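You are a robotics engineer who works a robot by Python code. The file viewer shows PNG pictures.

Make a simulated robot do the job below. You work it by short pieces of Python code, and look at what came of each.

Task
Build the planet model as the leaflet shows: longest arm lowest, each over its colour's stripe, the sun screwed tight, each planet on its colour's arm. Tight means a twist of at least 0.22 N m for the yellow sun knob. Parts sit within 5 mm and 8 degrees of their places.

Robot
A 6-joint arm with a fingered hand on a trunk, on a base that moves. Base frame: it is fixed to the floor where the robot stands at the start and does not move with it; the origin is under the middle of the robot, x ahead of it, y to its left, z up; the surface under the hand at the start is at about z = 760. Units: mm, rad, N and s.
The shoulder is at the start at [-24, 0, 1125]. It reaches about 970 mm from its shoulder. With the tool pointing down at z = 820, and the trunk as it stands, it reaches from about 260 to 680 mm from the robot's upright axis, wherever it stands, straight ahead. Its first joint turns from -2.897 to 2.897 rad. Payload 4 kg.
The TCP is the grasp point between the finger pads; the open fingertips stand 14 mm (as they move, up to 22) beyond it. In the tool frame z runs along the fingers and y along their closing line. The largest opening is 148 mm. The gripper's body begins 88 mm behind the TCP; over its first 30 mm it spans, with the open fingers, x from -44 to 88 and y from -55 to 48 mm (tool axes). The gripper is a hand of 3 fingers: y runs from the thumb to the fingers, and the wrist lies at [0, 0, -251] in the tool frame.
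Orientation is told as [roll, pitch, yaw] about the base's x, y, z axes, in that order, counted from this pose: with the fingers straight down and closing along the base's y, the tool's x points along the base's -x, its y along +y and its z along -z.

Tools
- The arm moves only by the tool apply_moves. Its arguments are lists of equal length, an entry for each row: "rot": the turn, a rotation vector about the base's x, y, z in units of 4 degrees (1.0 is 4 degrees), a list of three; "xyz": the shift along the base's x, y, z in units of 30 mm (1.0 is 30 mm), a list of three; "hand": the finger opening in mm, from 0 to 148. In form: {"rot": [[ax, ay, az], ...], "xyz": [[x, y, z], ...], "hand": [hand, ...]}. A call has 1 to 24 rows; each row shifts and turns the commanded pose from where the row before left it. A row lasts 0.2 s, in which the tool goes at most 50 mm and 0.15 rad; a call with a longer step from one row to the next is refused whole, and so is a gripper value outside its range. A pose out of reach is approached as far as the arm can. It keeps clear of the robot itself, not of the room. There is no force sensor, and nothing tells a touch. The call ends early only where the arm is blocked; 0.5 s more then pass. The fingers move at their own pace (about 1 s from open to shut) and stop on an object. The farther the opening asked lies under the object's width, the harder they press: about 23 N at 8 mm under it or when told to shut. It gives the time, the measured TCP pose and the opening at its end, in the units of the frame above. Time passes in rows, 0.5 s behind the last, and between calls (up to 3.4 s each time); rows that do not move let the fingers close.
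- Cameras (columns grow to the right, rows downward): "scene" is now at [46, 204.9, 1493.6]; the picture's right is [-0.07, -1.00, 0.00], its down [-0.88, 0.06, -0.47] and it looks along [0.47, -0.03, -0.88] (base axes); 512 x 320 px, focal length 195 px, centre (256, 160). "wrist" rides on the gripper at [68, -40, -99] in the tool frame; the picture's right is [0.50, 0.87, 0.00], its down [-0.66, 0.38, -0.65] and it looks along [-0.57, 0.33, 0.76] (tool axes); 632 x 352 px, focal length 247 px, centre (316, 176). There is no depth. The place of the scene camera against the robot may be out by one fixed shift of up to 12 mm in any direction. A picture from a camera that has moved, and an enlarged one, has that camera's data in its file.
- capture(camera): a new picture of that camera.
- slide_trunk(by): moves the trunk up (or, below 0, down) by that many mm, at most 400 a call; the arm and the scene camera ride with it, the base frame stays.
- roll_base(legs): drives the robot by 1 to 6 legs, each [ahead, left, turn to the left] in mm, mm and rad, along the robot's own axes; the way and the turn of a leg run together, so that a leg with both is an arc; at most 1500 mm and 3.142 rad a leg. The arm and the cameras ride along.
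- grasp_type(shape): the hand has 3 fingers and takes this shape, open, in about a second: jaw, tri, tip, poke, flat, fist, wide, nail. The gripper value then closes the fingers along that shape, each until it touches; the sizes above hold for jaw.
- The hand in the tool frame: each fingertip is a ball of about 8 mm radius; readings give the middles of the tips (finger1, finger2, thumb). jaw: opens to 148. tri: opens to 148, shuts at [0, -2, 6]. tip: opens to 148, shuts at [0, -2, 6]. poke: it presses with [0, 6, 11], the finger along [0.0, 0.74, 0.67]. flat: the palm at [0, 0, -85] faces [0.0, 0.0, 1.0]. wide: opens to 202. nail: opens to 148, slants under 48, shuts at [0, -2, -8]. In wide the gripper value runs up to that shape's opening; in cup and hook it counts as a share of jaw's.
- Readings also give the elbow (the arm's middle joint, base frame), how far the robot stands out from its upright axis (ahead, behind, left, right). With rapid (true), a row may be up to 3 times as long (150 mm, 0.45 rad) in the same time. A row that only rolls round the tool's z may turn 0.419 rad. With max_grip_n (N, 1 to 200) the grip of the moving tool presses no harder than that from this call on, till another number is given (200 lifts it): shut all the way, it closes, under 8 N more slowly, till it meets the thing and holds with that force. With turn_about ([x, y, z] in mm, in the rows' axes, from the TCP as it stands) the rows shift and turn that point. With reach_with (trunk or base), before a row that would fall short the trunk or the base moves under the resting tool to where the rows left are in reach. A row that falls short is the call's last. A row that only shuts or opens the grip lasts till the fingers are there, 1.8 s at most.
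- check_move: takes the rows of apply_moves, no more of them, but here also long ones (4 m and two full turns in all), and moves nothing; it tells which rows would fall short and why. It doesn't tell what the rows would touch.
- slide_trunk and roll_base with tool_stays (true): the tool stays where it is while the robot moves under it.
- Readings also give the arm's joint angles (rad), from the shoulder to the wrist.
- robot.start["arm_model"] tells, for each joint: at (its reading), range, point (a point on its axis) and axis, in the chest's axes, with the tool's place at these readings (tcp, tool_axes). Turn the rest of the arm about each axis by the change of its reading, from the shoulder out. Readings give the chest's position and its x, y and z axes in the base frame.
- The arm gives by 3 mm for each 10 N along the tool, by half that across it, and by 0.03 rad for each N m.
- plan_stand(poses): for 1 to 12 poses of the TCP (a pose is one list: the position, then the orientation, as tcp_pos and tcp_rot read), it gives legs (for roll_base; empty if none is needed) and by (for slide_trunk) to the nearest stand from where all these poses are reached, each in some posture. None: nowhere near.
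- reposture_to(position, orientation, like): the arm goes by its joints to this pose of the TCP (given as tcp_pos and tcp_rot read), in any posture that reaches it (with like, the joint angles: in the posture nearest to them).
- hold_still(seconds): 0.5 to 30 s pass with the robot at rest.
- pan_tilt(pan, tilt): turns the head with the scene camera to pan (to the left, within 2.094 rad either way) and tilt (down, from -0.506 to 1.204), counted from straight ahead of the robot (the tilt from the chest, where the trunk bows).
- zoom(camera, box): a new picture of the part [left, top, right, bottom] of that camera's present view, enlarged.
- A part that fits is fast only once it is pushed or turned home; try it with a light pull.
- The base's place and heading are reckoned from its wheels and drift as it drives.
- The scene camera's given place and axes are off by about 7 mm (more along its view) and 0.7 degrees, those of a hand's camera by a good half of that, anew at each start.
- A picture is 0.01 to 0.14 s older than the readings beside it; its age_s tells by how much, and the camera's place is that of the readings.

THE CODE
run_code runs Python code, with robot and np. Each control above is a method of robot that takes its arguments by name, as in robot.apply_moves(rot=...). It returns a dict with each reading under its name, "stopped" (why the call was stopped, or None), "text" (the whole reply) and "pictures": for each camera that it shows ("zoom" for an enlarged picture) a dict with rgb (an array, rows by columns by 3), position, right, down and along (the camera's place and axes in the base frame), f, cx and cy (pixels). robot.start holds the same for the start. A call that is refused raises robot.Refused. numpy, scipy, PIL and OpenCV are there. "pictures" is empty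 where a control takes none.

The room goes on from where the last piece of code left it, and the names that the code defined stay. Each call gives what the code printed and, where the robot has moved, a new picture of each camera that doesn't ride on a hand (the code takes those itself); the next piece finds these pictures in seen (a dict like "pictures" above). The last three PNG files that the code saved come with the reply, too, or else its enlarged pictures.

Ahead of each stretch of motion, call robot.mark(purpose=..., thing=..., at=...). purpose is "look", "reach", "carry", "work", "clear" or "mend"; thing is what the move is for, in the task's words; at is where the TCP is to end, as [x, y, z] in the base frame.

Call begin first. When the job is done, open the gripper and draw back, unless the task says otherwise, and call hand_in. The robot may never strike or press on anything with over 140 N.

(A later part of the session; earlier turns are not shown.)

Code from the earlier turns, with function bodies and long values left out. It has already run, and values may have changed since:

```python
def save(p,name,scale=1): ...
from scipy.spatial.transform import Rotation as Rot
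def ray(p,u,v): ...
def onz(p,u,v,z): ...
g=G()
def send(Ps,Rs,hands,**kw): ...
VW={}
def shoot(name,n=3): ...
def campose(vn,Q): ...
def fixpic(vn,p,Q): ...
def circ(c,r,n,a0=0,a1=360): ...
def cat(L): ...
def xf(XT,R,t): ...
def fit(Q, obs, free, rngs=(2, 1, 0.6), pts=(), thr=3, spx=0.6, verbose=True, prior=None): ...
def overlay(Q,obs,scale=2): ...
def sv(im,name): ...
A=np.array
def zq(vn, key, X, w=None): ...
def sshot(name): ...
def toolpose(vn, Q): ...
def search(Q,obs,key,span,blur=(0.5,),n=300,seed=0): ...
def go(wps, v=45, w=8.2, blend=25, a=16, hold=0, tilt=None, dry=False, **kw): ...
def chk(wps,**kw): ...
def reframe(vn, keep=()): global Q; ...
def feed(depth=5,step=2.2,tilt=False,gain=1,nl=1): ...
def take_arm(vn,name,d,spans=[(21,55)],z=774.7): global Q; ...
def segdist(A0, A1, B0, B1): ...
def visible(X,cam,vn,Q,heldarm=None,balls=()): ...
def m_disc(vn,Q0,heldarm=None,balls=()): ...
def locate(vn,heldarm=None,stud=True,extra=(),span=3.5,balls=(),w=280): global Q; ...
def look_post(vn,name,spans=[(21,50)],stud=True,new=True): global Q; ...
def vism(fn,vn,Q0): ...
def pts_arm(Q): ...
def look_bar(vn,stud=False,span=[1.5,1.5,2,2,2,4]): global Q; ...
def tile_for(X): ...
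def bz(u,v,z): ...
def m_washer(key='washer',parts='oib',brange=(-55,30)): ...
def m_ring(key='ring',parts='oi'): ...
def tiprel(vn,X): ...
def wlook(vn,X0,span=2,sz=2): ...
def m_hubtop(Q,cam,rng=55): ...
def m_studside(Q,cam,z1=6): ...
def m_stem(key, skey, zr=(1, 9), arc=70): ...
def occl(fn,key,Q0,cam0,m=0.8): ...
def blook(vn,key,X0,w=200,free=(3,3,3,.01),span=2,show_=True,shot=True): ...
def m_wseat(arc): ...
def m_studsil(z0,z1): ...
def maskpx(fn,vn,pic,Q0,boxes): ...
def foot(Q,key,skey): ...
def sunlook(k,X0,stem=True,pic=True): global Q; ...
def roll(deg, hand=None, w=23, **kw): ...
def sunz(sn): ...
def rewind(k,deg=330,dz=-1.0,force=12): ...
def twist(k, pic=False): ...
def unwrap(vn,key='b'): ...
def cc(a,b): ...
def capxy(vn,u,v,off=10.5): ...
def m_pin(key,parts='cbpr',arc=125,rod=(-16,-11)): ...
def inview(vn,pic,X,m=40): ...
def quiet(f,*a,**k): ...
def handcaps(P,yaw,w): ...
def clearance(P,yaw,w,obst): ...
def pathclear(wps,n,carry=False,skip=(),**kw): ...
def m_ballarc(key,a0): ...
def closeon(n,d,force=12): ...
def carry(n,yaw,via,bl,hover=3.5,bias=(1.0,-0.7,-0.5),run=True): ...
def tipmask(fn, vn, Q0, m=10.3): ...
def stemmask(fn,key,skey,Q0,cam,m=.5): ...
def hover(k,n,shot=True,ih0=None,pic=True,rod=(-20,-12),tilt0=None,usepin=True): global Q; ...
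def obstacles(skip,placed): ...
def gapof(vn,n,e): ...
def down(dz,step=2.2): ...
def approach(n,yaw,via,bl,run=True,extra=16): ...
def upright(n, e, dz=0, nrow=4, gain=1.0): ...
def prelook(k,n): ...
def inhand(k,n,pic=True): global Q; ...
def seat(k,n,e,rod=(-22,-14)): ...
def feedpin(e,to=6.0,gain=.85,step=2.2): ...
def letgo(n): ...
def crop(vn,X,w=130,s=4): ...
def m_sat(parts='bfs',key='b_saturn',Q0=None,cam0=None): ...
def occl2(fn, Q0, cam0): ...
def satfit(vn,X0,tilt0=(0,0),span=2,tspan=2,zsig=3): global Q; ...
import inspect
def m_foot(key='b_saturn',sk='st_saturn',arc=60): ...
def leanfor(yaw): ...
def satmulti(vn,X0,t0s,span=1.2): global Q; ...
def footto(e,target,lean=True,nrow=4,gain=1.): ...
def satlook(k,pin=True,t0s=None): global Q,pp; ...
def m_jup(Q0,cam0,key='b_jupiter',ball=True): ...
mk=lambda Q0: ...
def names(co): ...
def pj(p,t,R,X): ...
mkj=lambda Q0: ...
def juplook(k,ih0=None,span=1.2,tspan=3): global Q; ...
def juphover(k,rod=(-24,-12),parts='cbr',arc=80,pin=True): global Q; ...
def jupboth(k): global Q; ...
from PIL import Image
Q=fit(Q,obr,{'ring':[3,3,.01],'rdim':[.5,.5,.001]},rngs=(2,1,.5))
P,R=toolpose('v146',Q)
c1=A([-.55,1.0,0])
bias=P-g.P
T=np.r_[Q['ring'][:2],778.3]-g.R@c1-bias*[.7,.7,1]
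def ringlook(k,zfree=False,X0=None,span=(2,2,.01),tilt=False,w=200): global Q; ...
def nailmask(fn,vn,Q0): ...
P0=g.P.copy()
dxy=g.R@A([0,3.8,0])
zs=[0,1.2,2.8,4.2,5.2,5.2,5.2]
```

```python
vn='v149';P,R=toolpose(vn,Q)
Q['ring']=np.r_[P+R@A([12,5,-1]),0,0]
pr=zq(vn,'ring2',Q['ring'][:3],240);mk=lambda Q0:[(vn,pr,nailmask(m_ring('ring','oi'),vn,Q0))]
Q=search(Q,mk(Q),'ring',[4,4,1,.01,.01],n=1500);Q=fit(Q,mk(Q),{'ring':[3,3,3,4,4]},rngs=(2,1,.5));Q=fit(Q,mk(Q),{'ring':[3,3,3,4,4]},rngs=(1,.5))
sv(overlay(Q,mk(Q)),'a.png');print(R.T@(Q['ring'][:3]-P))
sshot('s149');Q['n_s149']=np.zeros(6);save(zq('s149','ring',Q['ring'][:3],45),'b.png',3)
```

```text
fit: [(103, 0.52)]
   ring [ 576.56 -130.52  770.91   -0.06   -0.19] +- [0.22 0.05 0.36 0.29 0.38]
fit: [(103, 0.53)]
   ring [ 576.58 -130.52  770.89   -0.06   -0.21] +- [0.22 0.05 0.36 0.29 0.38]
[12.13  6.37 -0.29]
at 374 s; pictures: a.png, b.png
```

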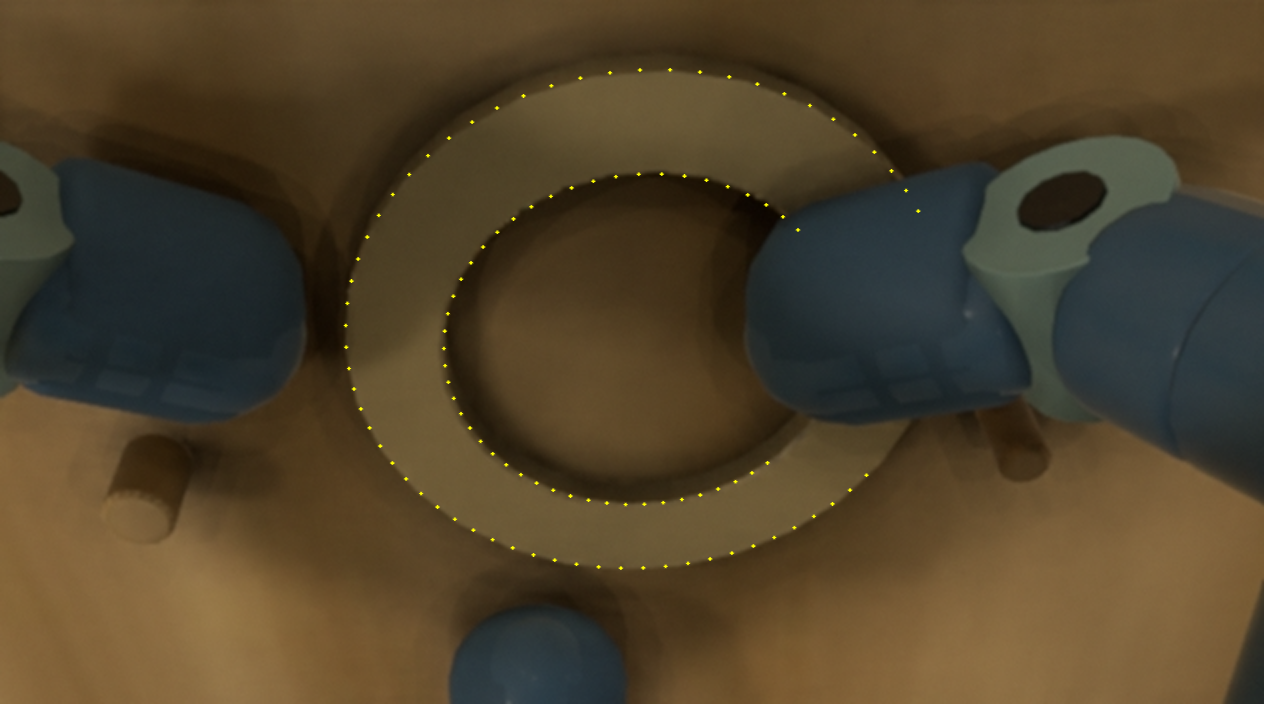

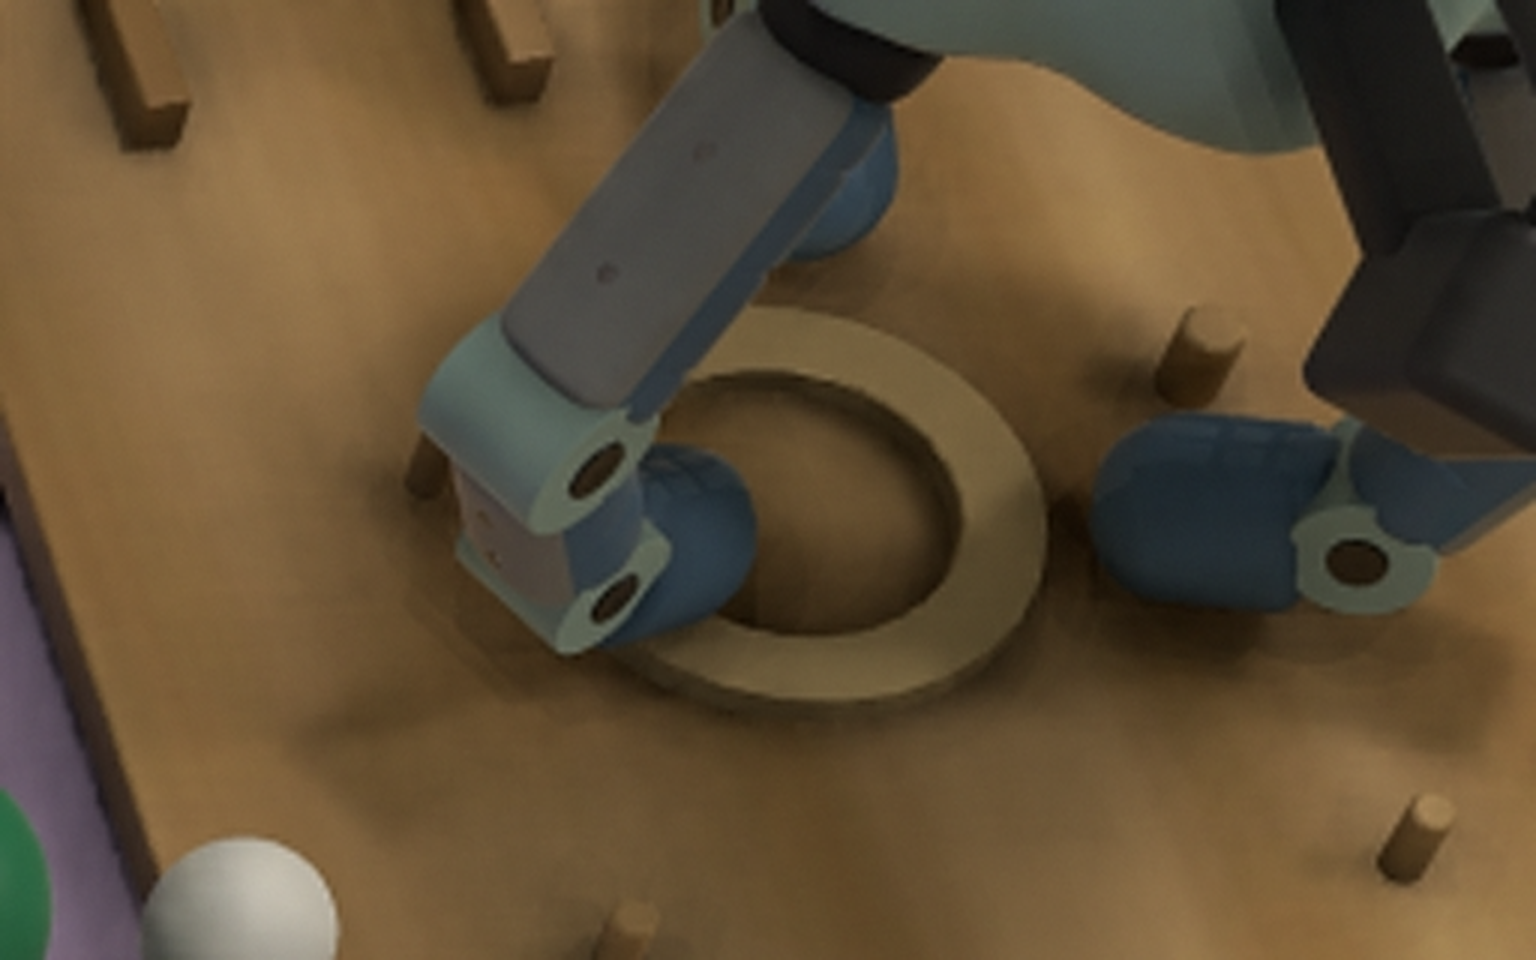

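```python
vn='v149';P,R=toolpose(vn,Q);pf_=fixpic(vn,VW[vn]['z']['ring2'],Q);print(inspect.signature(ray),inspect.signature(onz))
def tool_ray(pic,u,v):
    d=A(pic['along'])+A(pic['right'])*(u-pic['cx'])/pic['f']+A(pic['down'])*(v-pic['cy'])/pic['f'];return R.T@(A(pic['position'])-P)-c1,R.T@d
e1=A([np.cos(np.radians(30)),np.sin(np.radians(30)),0]);n1=A([np.sin(np.radians(30)),-np.cos(np.radians(30)),0])
o,d=tool_ray(pf_,1062/2,201/2)
for h in (8,9,10,11):
    X=o+d*(h-o@n1)/(d@n1);print('half width',h,'dj rho,z',X@e1,X[2])
print('tip',VW[vn]['st']['fingertips'][0])
# the same cap in the scene zoom (thumb)
ps_=fixpic('s149',VW['s149']['z']['ring'],Q);o,d=tool_ray(ps_,1357/3,562/3);e3=A([0,-1.,0]);n3=A([1.,0,0])
for h in (8,9,10,11):
    X=o+d*(h-o@n3)/(d@n3);print('thumb, half width',h,X@e3,X[2])
print('peg foot',onz(pf_,152/2,468/2,766.9),'peg top',onz(pf_,139/2,513/2,778.9))
```

```text
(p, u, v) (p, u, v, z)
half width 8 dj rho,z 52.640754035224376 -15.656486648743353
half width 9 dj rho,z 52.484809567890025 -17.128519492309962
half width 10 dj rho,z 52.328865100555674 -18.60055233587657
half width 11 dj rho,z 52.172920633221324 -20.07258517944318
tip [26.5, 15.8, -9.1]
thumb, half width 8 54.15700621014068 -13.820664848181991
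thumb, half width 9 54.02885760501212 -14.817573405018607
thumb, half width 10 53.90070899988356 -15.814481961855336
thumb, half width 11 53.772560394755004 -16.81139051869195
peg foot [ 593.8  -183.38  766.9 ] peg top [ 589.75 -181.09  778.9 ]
at 374 s; pictures: none, as the robot has not moved
```

```python
u1=A([np.cos(np.radians(120)),np.sin(np.radians(120)),0])
H=np.r_[Q['ring'][:2],0]-26.5*u1;T=H-g.R@c1-A([.6,-.1,0]);T[2]=766.8;print(H,T)
robot.mark(purpose='mend',thing='ring',at=[float(v) for v in T])
P0=g.P.copy();up=P0[2]+3.5
Ps=[np.r_[P0[:2],up],np.r_[(P0+(T-P0)*.45)[:2],up+.5],np.r_[(P0+(T-P0)*.9)[:2],up+.5],np.r_[T[:2],up-1],np.r_[T[:2],769.3],T]
send(Ps,[g.R]*6,[48,22,22,22,22,22],max_grip_n=6)
ringlook(150,zfree=True,span=(2.5,2.5,1),w=230)
```

```text
[ 589.83 -153.47    0.  ] [ 588.25 -153.96  766.8 ]
t 375.3 tcp [587.2, -152.7, 766.3] [0.002, 0.0, -0.526] err [-1.05  1.26 -0.5 ] w 22.2 stop None
   tips [[15.0, 7.3, -9.2], [-14.4, 9.0, -9.5], [-0.5, -19.3, -8.3]] q [0.173, 0.684, 0.0, 1.37, 0.045, 0.892, -1.253] chest [-38.0, -45.7, 1002.2] xy [31.7, -44.5, -0.012]
fit: [(85, 0.5)]
   ring [ 574.41 -129.25  771.49   -0.06   -0.21] +- [0.08 0.05 0.13 0.   0.  ]
ring top centre in tool [23.25 15.56 -4.3 ] tool-cmd [-1.59 -0.44  0.36] tool [ 586.66 -154.4   767.16]
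at 375 s; pictures: scene, b.png
```

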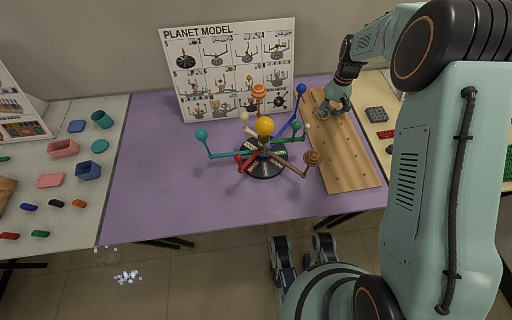

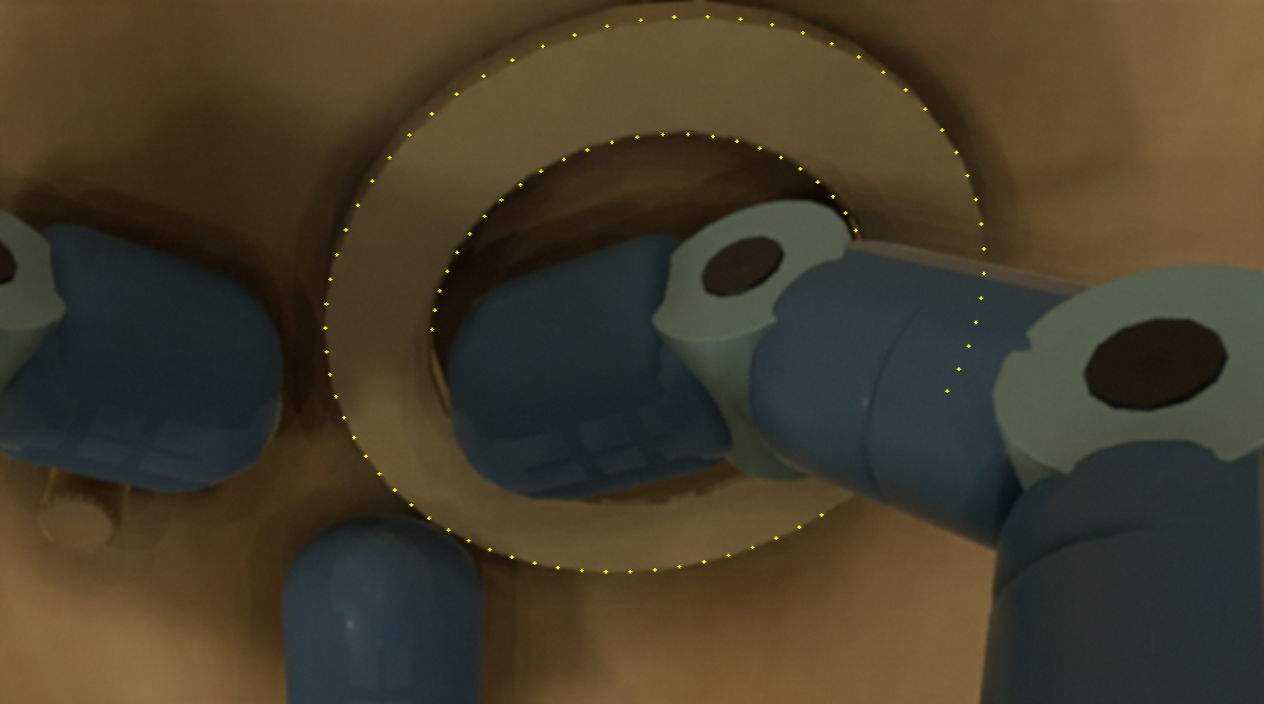

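```python
robot.mark(purpose='reach',thing='ring',at=[float(v) for v in g.P])
send([g.P]*5,[g.R]*5,[0]*5,max_grip_n=5)
ringlook(151,zfree=True,span=(2.5,2.5,1),w=230,tilt=True)
```

```text
t 376.6 tcp [589.0, -151.9, 767.8] [0.004, 0.0, -0.526] err [0.75 2.06 1.  ] w 9.5 stop None
   tips [[10.0, 6.2, -8.5], [-11.3, 4.4, -8.1], [0.4, -12.3, -7.8]] q [0.173, 0.684, 0.0, 1.368, 0.047, 0.892, -1.253] chest [-38.0, -45.7, 1002.1] xy [31.7, -44.5, -0.012]
fit: [(67, 0.83)]
   ring [ 574.22 -130.37  770.7     0.25    0.07] +- [0.15 0.09 0.3  0.65 0.36]
ring top centre in tool [23.33 13.72 -3.54] tool-cmd [-0.76 -0.    0.36] tool [ 587.49 -153.97  767.16]
at 377 s; pictures: scene, b.png
```

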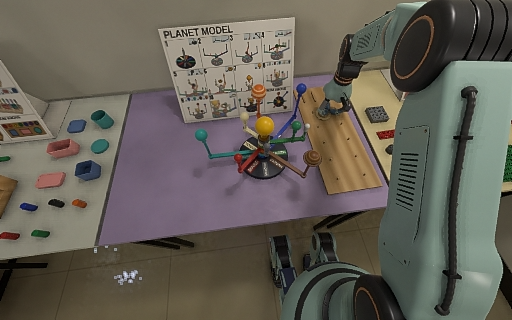

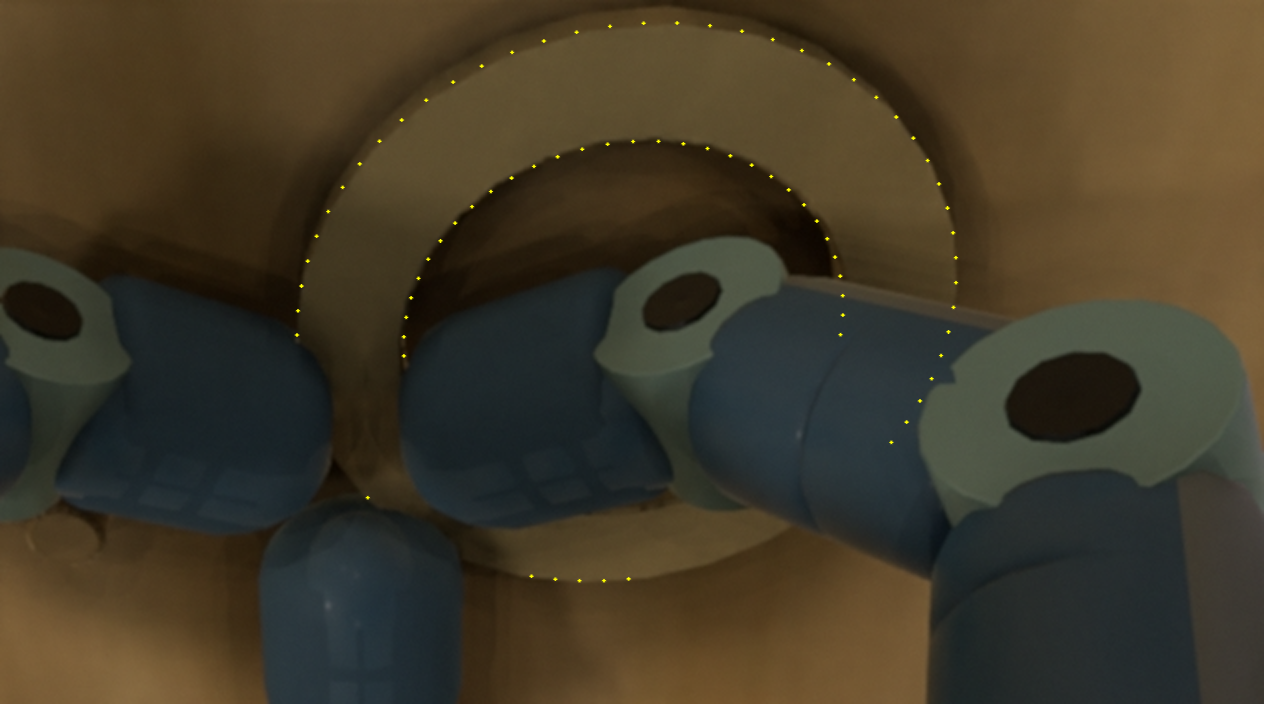

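```python
robot.mark(purpose='carry',thing='ring',at=[323.5,-16.5,942.0])
P0=g.P.copy()
send([P0+[0,0,z] for z in (4,11,18)],[g.R]*3,[0]*3)
ringlook(152,zfree=True,X0=g.rin,span=(2,2,2),w=230,tilt=True)
sshot('s152');Q['n_s152']=np.zeros(6);save(zq('s152','ring',Q['ring'][:3],45),'c.png',3)
```

```text
t 377.6 tcp [586.4, -152.0, 783.7] [0.002, 0.0, -0.526] err [-1.85  1.96 -1.1 ] w 9.6 stop None
   tips [[10.0, 6.2, -8.5], [-10.5, 5.5, -9.4], [0.4, -12.3, -7.8]] q [0.173, 0.658, 0.0, 1.365, 0.045, 0.922, -1.253] chest [-38.0, -45.7, 1002.2] xy [31.7, -44.5, -0.012]
fit: [(58, 0.51)]
   ring [ 572.67 -131.    790.13   -3.37  -11.73] +- [0.23 0.11 0.64 0.95 0.94]
ring top centre in tool [24.53 12.3  -7.7 ] tool-cmd [-0.59 -0.02 -2.38] tool [ 587.66 -153.98  782.42]
at 378 s; pictures: scene, b.png, c.png
```

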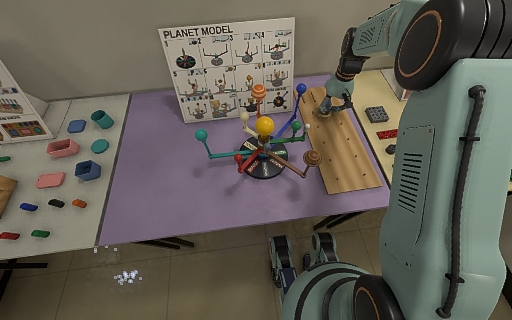

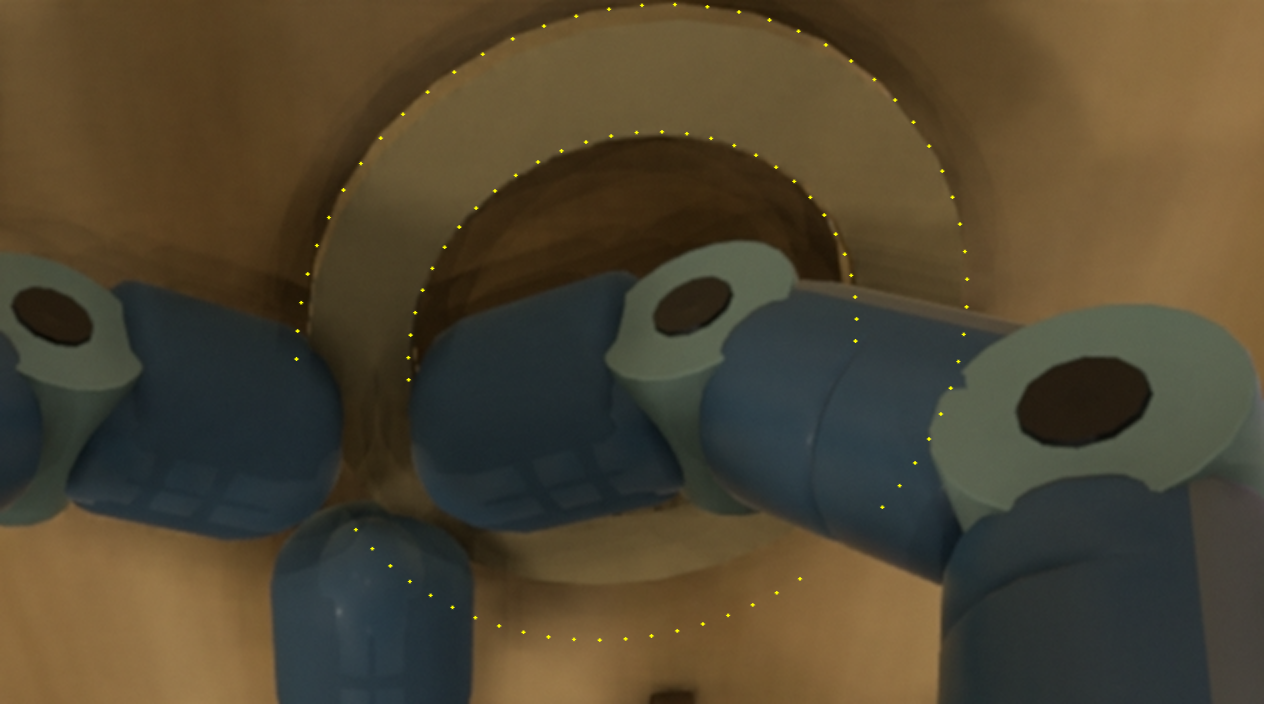

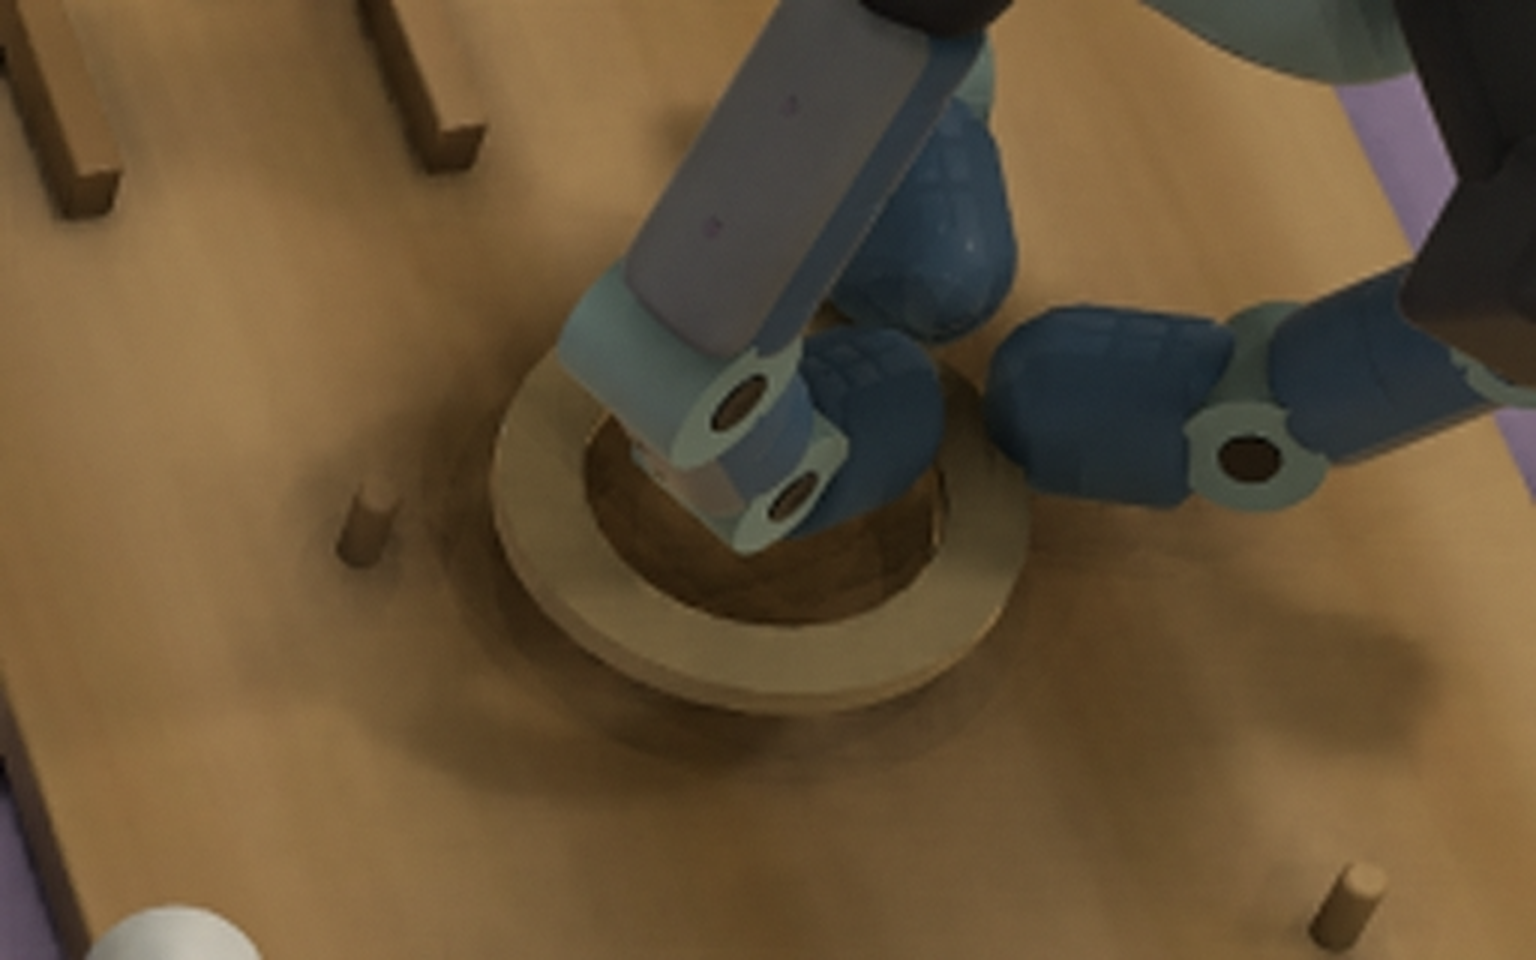

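```python
def m_ring2(key='ring'):
    def f(Q,cam):
        b=Q[key];ro,ri,h=Q['rdim'];c=A(b[:3]);az=np.degrees(np.arctan2(cam[1]-c[1],cam[0]-c[0]));R=Rot.from_rotvec(np.radians([b[3],b[4],0])).as_matrix()
        return xf(cat([circ([0,0,0],ro,90),circ([0,0,0],ri,72),circ([0,0,-h],ro,24,az-55,az+55)]),R,c)
    return f
def fingmask(fn,vn,Q0,cam=None):
    t,_=campose(vn,Q0);X=fn(Q0,t)[0];P,Rt=toolpose(cam or vn,Q0);ok=np.ones(len(X),bool)
    for tip in VW[cam or vn]['st']['fingertips']:
        tip=A(tip,float);rho=np.hypot(*tip[:2]);ang=np.round((np.degrees(np.arctan2(tip[1],tip[0]))-30)/120)*120+30;e=A([np.cos(np.radians(ang)),np.sin(np.radians(ang)),0])
        pts=[e*rho+[0,0,-9],e*(rho+21.5)+[0,0,-17],e*(rho*.6+44)+[0,0,-44],e*36+[0,0,-100]];pts=[P+Rt@(q+c1) for q in pts]
        for a,b_,r in zip(pts[:-1],pts[1:],(10.8,12.5,13)): ok&=segdist(t,X,a,b_)>r
    return lambda Q,cam:fn(Q,cam)[:2]+(ok,)
def ringfit(vn,X0,t0=(0,0),span=1.2,ts=2):
    global Q
    P,R=toolpose(vn,Q);Q['ring']=np.r_[P+R@A(X0),t0];pr=zq(vn,'ring',Q['ring'][:3],250);mk=lambda Q0:[(vn,pr,fingmask(m_ring2(),vn,Q0))]
    Q=search(Q,mk(Q),'ring',[span]*3+[ts,ts],n=1200);Q=quiet(fit,Q,mk(Q),{'ring':[2,2,2,4,4]},rngs=(1,.6));Q=fit(Q,mk(Q),{'ring':[2,2,2,4,4]},rngs=(.6,.4))
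    g.rin=R.T@(Q['ring'][:3]-P);g.rt=Q['ring'][3:].copy();print('ring in tool',g.rin,'tilt',g.rt,'tool-cmd',P-g.P);return mk(Q)
ob=ringfit('v152',[23.3,13.7,-3.8]);sv(overlay(Q,ob),'a.png')
S=Q['p_saturn']+[0,0,30.1]
T=np.r_[S[:2],S[2]+19+5.5+4]-g.R@g.rin-A([.9,-.3,-1.0]);print(T)
wps=[[g.P[0]-3,g.P[1],g.P[2]+25,-30,0,16],[440,-135,915,-30,0],[T[0]+14,T[1]-16,T[2]+16,-30,0],[T[0],T[1],T[2],-30,0,8]];bl=[15,70,14]
TT,Rs,HH=go(wps,dry=True,blend=bl,v=32,a=8)
O=obstacles('none',g.placed);best=[]
for a_,b_ in zip(TT[:-1],TT[1:]):
    for s in (0,.5):
        t=a_+(b_-a_)*s;c=t[:3]+g.R@g.rin-[0,0,2]
        best.append(min((round(float(np.hypot(max(0,np.linalg.norm(o[:2]-c[:2])-29.1),max(0,abs(o[2]-c[2])-2))-r),1),k_,np.round(t[:3]).tolist()) for k_,(o,r) in O.items()))
print(sorted(b for b in best if b[1]!='saturn')[:2],best[-8:]);chk(wps,blend=bl,v=32,a=8)
```

```text
fit: [(100, 0.52)]
   ring [ 574.4  -130.2   785.03   -0.92   -1.13] +- [0.12 0.08 0.27 0.6  0.31]
ring in tool [23.44 13.85 -2.59] tilt [-0.92 -1.13] tool-cmd [-0.59 -0.02 -2.38]
[322.67 -17.12 952.31]
[(42.6, 'moon', [394.0, -90.0, 939.0]), (43.3, 'moon', [405.0, -99.0, 933.0])] [(15.6, 'saturn', [340.0, -36.0, 965.0]), (15.0, 'saturn', [337.0, -33.0, 965.0]), (14.4, 'saturn', [334.0, -30.0, 964.0]), (12.6, 'saturn', [332.0, -28.0, 962.0]), (10.8, 'saturn', [330.0, -25.0, 961.0]), (8.5, 'saturn', [328.0, -23.0, 958.0]), (6.2, 'saturn', [326.0, -21.0, 956.0]), (4.4, 'saturn', [324.0, -19.0, 954.0])]
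19 every row is in reach
at 378 s; pictures: scene, a.png
```

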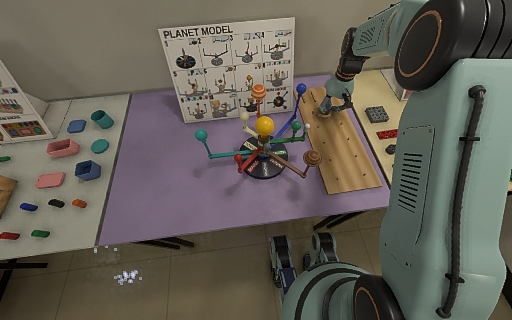

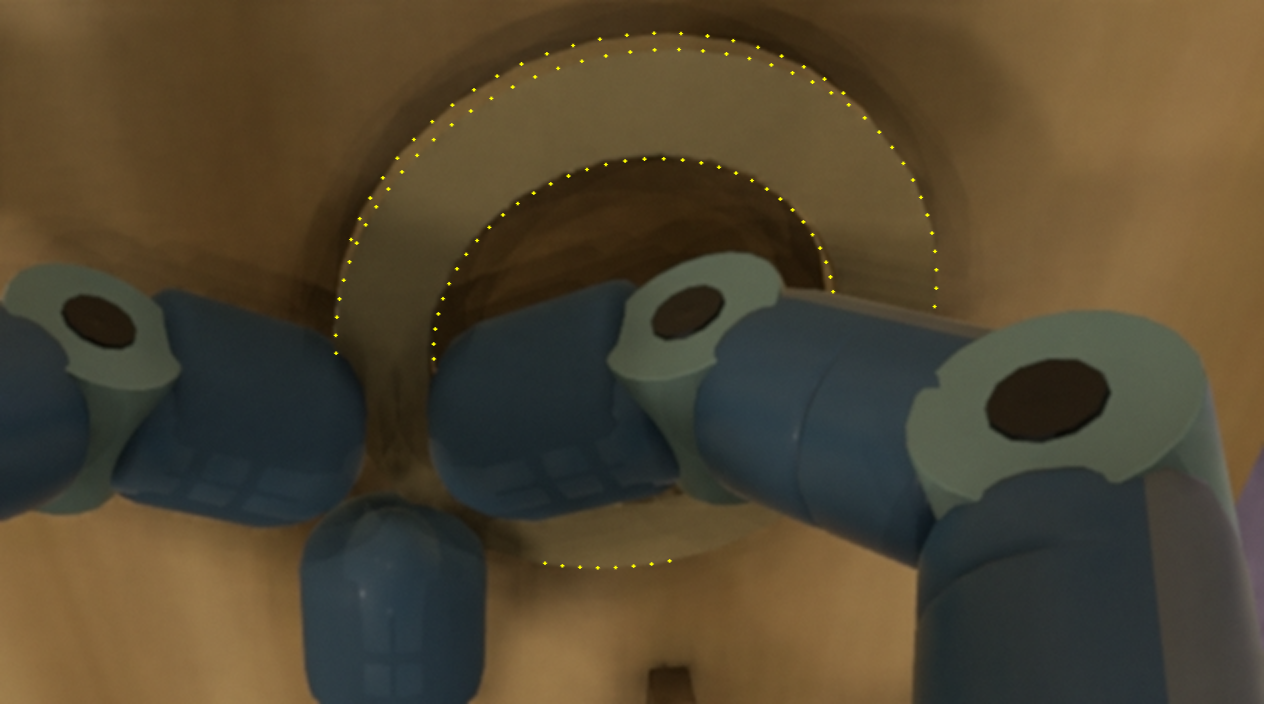

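```python
r152=g.rin.copy()
ob1=ringfit('v151',[23.3,13.7,-3.5]) if False else None
vn='v151';P,R=toolpose(vn,Q);Qa=dict(Q);Qa['ring']=np.r_[P+R@A([23.3,13.7,-3.5]),0,0];pr=VW[vn]['z']['ring'];oa=[(vn,pr,fingmask(m_ring2(),vn,Qa))]
Qa=fit(Qa,oa,{'ring':[2,2,2,4,4]},rngs=(1,.6,.4));print('on board',R.T@(Qa['ring'][:3]-P))
a=VW['v151']['full']['rgb'];b=VW['v152']['full']['rgb']
Image.fromarray(np.vstack([a[90:220,270:440],b[90:220,270:440]])).resize((1020,1560),Image.BICUBIC).save('a.png')
```

```text
fit: [(104, 0.7)]
   ring [ 574.51 -130.2   770.38    0.23   -0.14] +- [0.13 0.08 0.26 0.48 0.28]
on board [23.17 14.02 -3.21]
at 378 s; pictures: a.png
```

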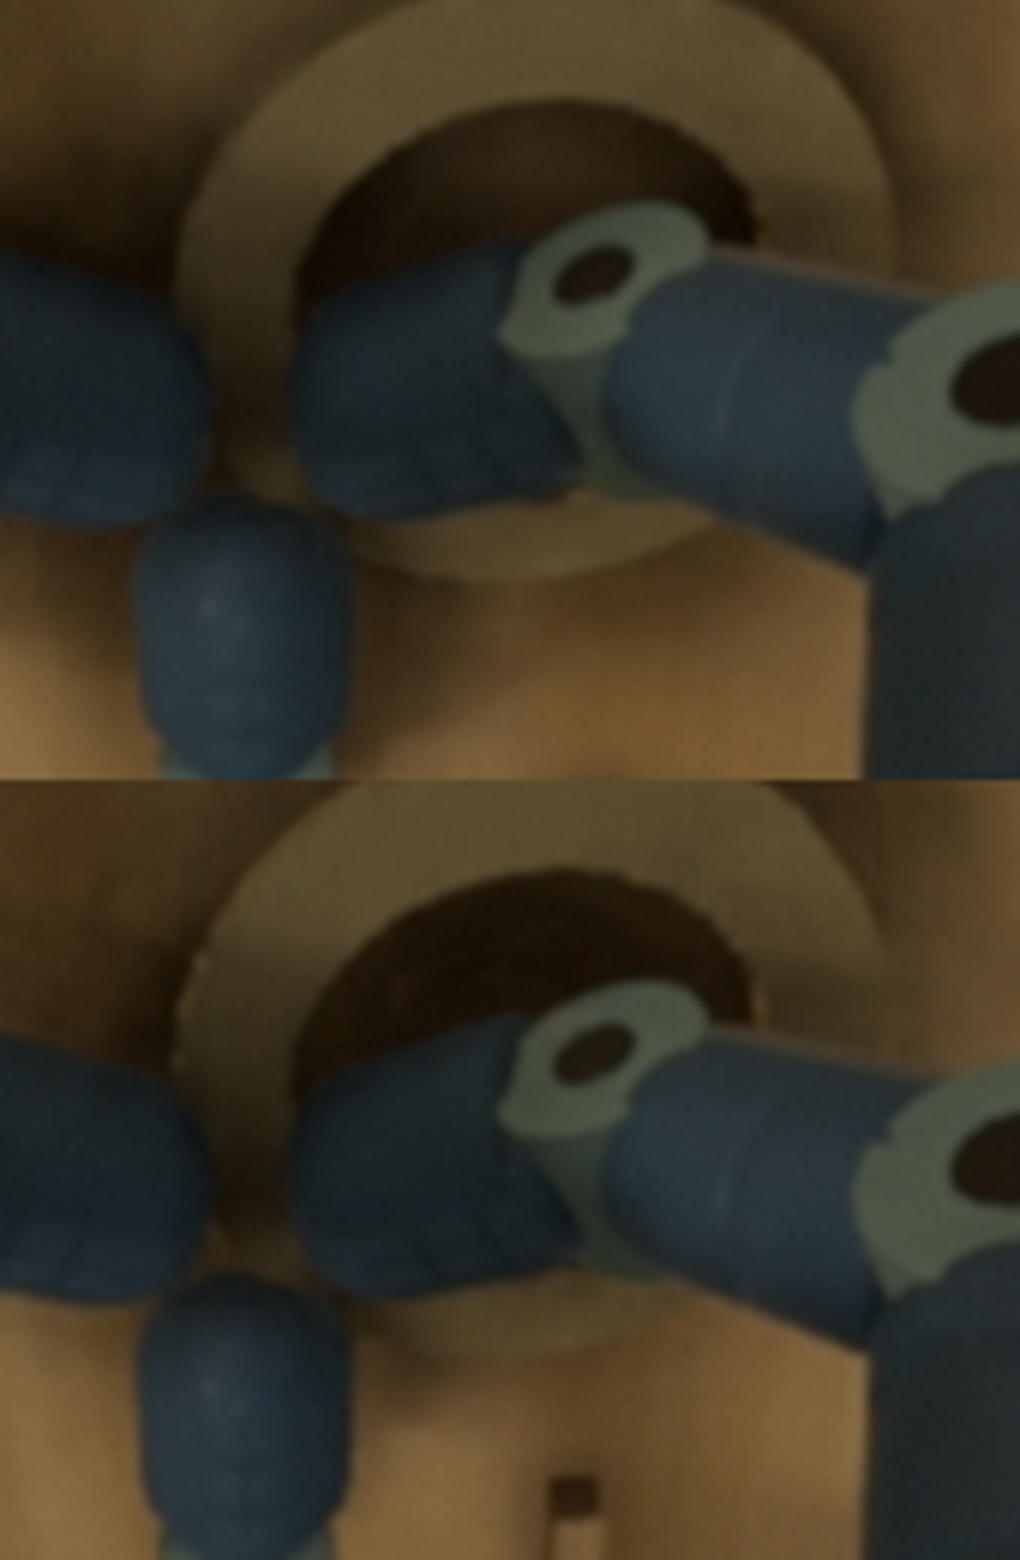

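```python
robot.mark(purpose='carry',thing='ring',at=[float(T[0]),float(T[1]),float(T[2]-7)])
go(wps,blend=bl,v=32,a=8)
shoot('v153',0);Q['n_v153']=np.zeros(6);save(VW['v153']['full'],'a.png',2)
ob=ringfit('v153',g.rin,g.rt,ts=3)
Q['b_saturn']=np.r_[S,18.99,0,0];cw=campose('v153',Q)[0]
sv(overlay(Q,ob+[('v153',ob[0][1],m_sat('bfs',Q0=Q,cam0=cw))]),'b.png')
sshot('s153');Q['n_s153']=np.zeros(6);save(zq('s153','ring',S+[0,0,10],60),'c.png',3)
```

```text
t 381.8 tcp [322.9, -15.1, 951.3] [0.002, 0.0, -0.526] err [ 0.23  2.02 -1.01] w 8.9 stop None
   tips [[10.0, 6.2, -8.5], [-10.7, 6.5, -8.4], [0.4, -12.3, -7.8]] q [-0.113, -0.222, 0.0, 2.213, -0.026, 0.953, -0.93] chest [-38.0, -45.7, 1002.2] xy [31.7, -44.5, -0.012]
fit: [(100, 0.52)]
   ring [310.21   6.42 954.53  -0.15   1.36] +- [0.12 0.07 0.26 0.5  0.29]
ring in tool [23.64 13.83 -3.01] tilt [-0.15  1.36] tool-cmd [ 1.   -0.32 -0.74]
at 382 s; pictures: scene, a.png, b.png, c.png
```

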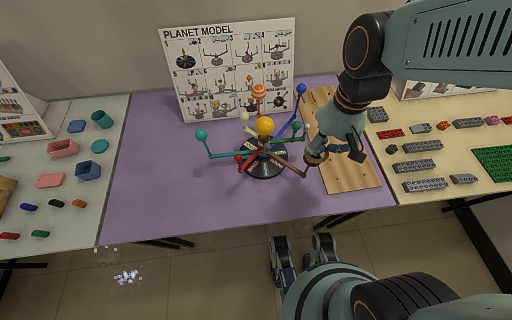

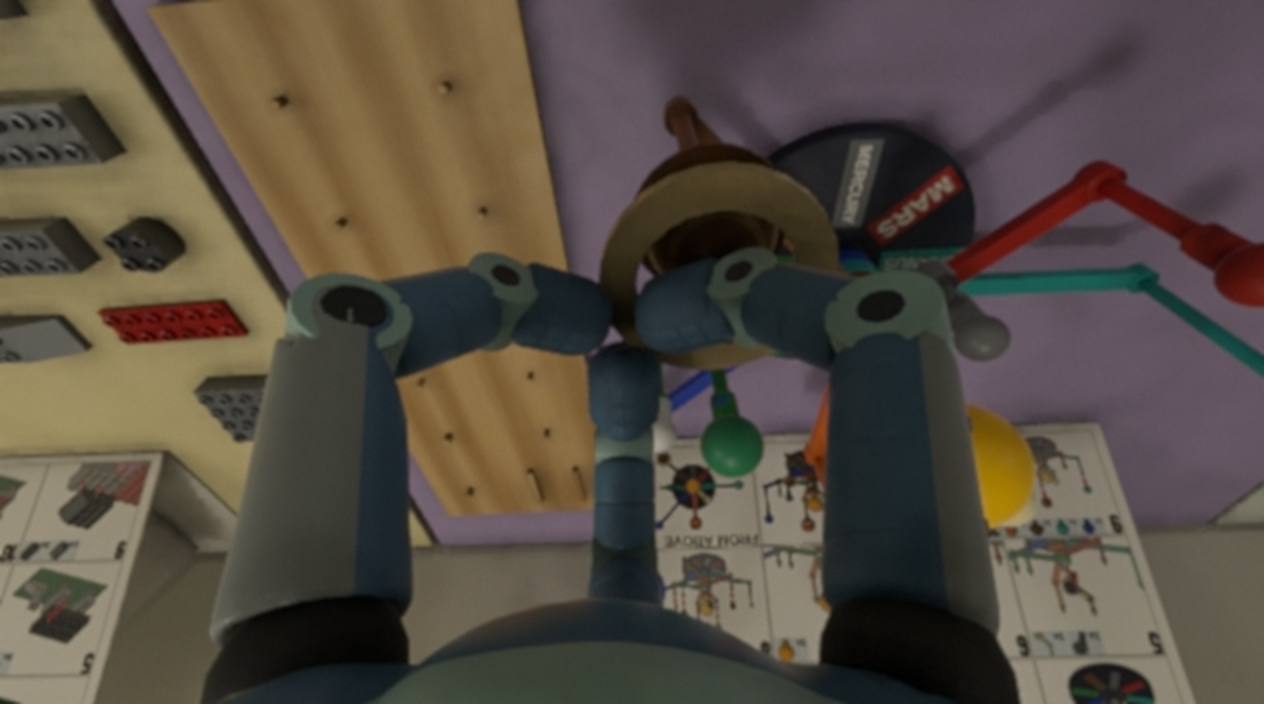

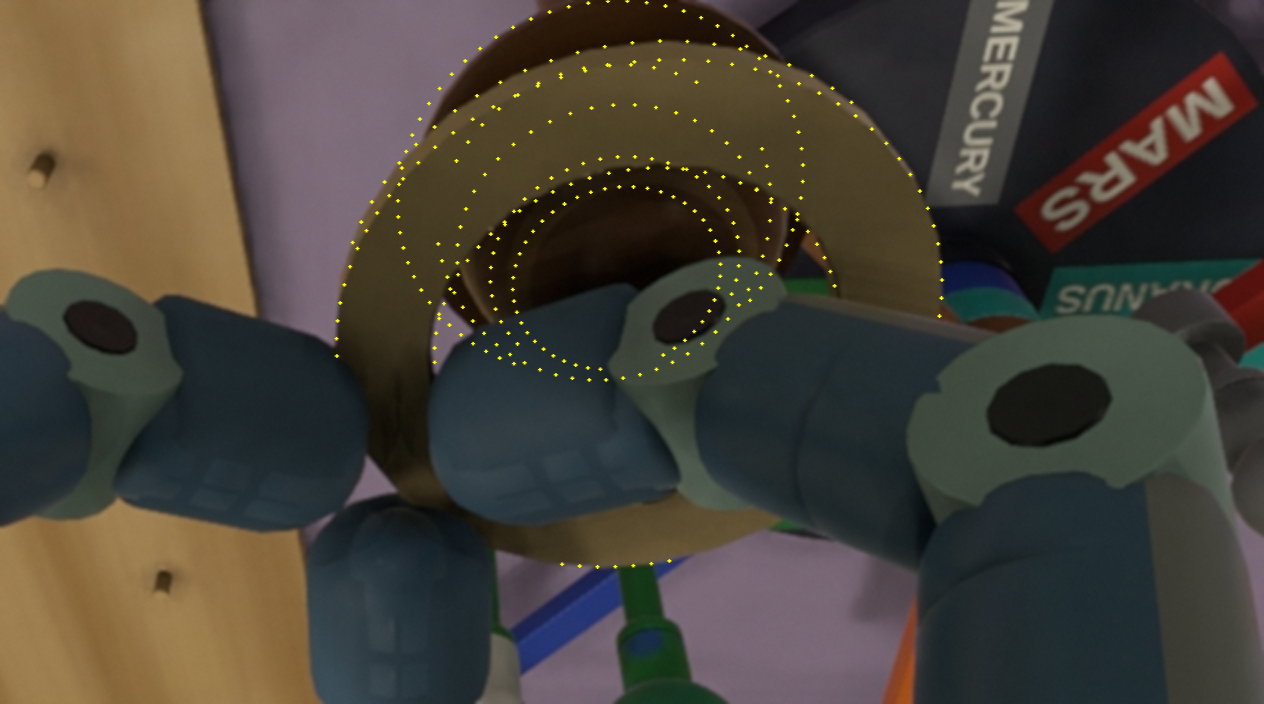

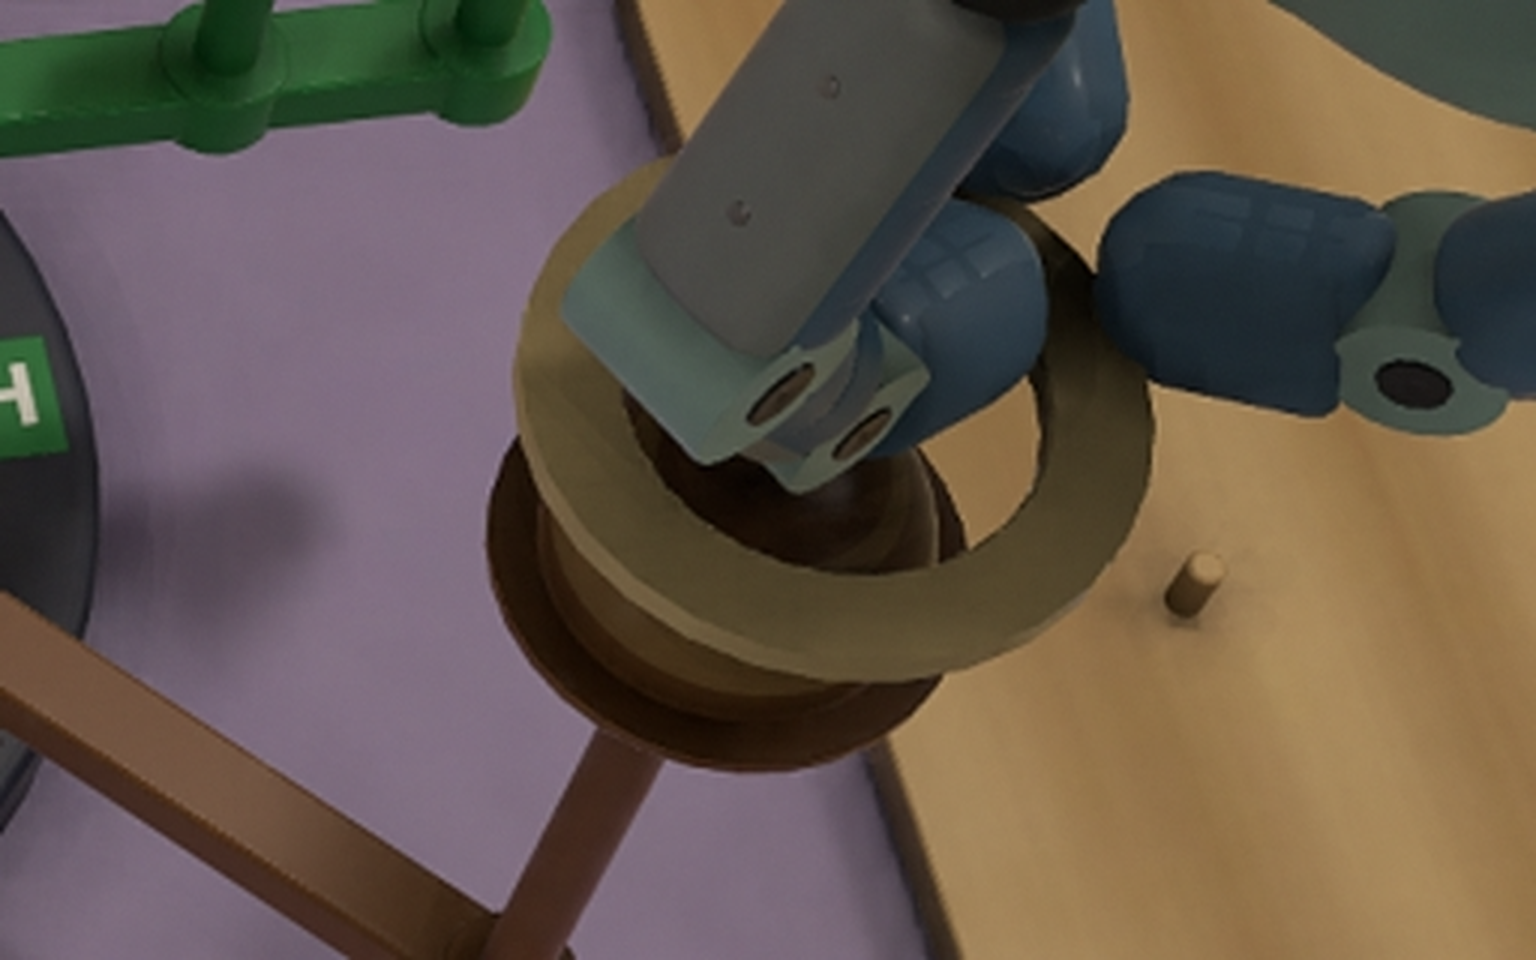

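```python
def ringhide(fn,vn,Q0,m=.8):
    t,_=campose(vn,Q0);o=fn(Q0,t);X=o[0];ok=o[2].copy();c=Q0['ring'][:3]
    for dz in (0,-2,-4):
        s=(c[2]+dz-t[2])/(X[:,2]-t[2]);Y=t+(X-t)*s[:,None];rr=np.linalg.norm((Y-c)[:,:2],axis=1);ok&=~((rr>19.5-m)&(rr<29.1+m))
    return lambda Q,cam:fn(Q,cam)[:2]+(ok,)
def both(f1,f2): return lambda Q,cam:f1(Q,cam)[:2]+(f1(Q,cam)[2]&f2(Q,cam)[2],)
vn='v153';p3=zq(vn,'sat',S+[0,0,3],190);ms=m_sat('bfs',Q0=Q,cam0=cw);ow=[(vn,p3,both(ringhide(ms,vn,Q),fingmask(ms,vn,Q)))]
Q6=search(Q,ow,'b_saturn',[2,2,.01,.001,.01,.01]);Q6=fit(Q6,ow,{'b_saturn':[2,2,.5,.001,.7,.7]},rngs=(1.2,.8,.5))
sv(overlay(Q6,ow),'a.png');print('wrist: ring-saturn',Q['ring'][:3]-Q6['b_saturn'][:3])
sn='s153';cs=campose(sn,Q)[0];p4=VW[sn]['z']['ring'];ms=m_sat('bfs',Q0=Q,cam0=cs)
os1=[(sn,p4,both(ringhide(ms,sn,Q),fingmask(ms,sn,Q,cam=vn)))];os2=[(sn,p4,fingmask(m_ring2(),sn,Q,cam=vn))]
Q7=search(Q,os1,'b_saturn',[2,2,.01,.001,.01,.01]);Q7=fit(Q7,os1,{'b_saturn':[2,2,.01,.001,.7,.7]},rngs=(1.5,.8,.5))
Q7=search(Q7,os2,'ring',[2,2,.01,.01,.01]);Q7=fit(Q7,os2,{'ring':[2,2,.01,1,1]},rngs=(1.5,.8,.5))
sv(overlay(Q7,os1+os2),'b.png');print('scene: ring-saturn',Q7['ring'][:3]-Q7['b_saturn'][:3])
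```

```text
fit: [(65, 0.27)]
   b_saturn [309.5    8.01 925.93  18.99  -0.21   0.5 ] +- [0.13 0.08 0.27 0.   0.23 0.27]
wrist: ring-saturn [ 0.71 -1.59 28.6 ]
fit: [(71, 0.33)]
   b_saturn [309.68   7.66 925.4   18.99  -0.     0.32] +- [0.13 0.08 0.01 0.   0.33 0.5 ]
fit: [(116, 0.63)]
   ring [309.95   5.51 954.53   0.05   2.37] +- [0.11 0.08 0.01 0.37 0.54]
scene: ring-saturn [ 0.26 -2.15 29.13]
at 382 s; pictures: a.png, b.png
```

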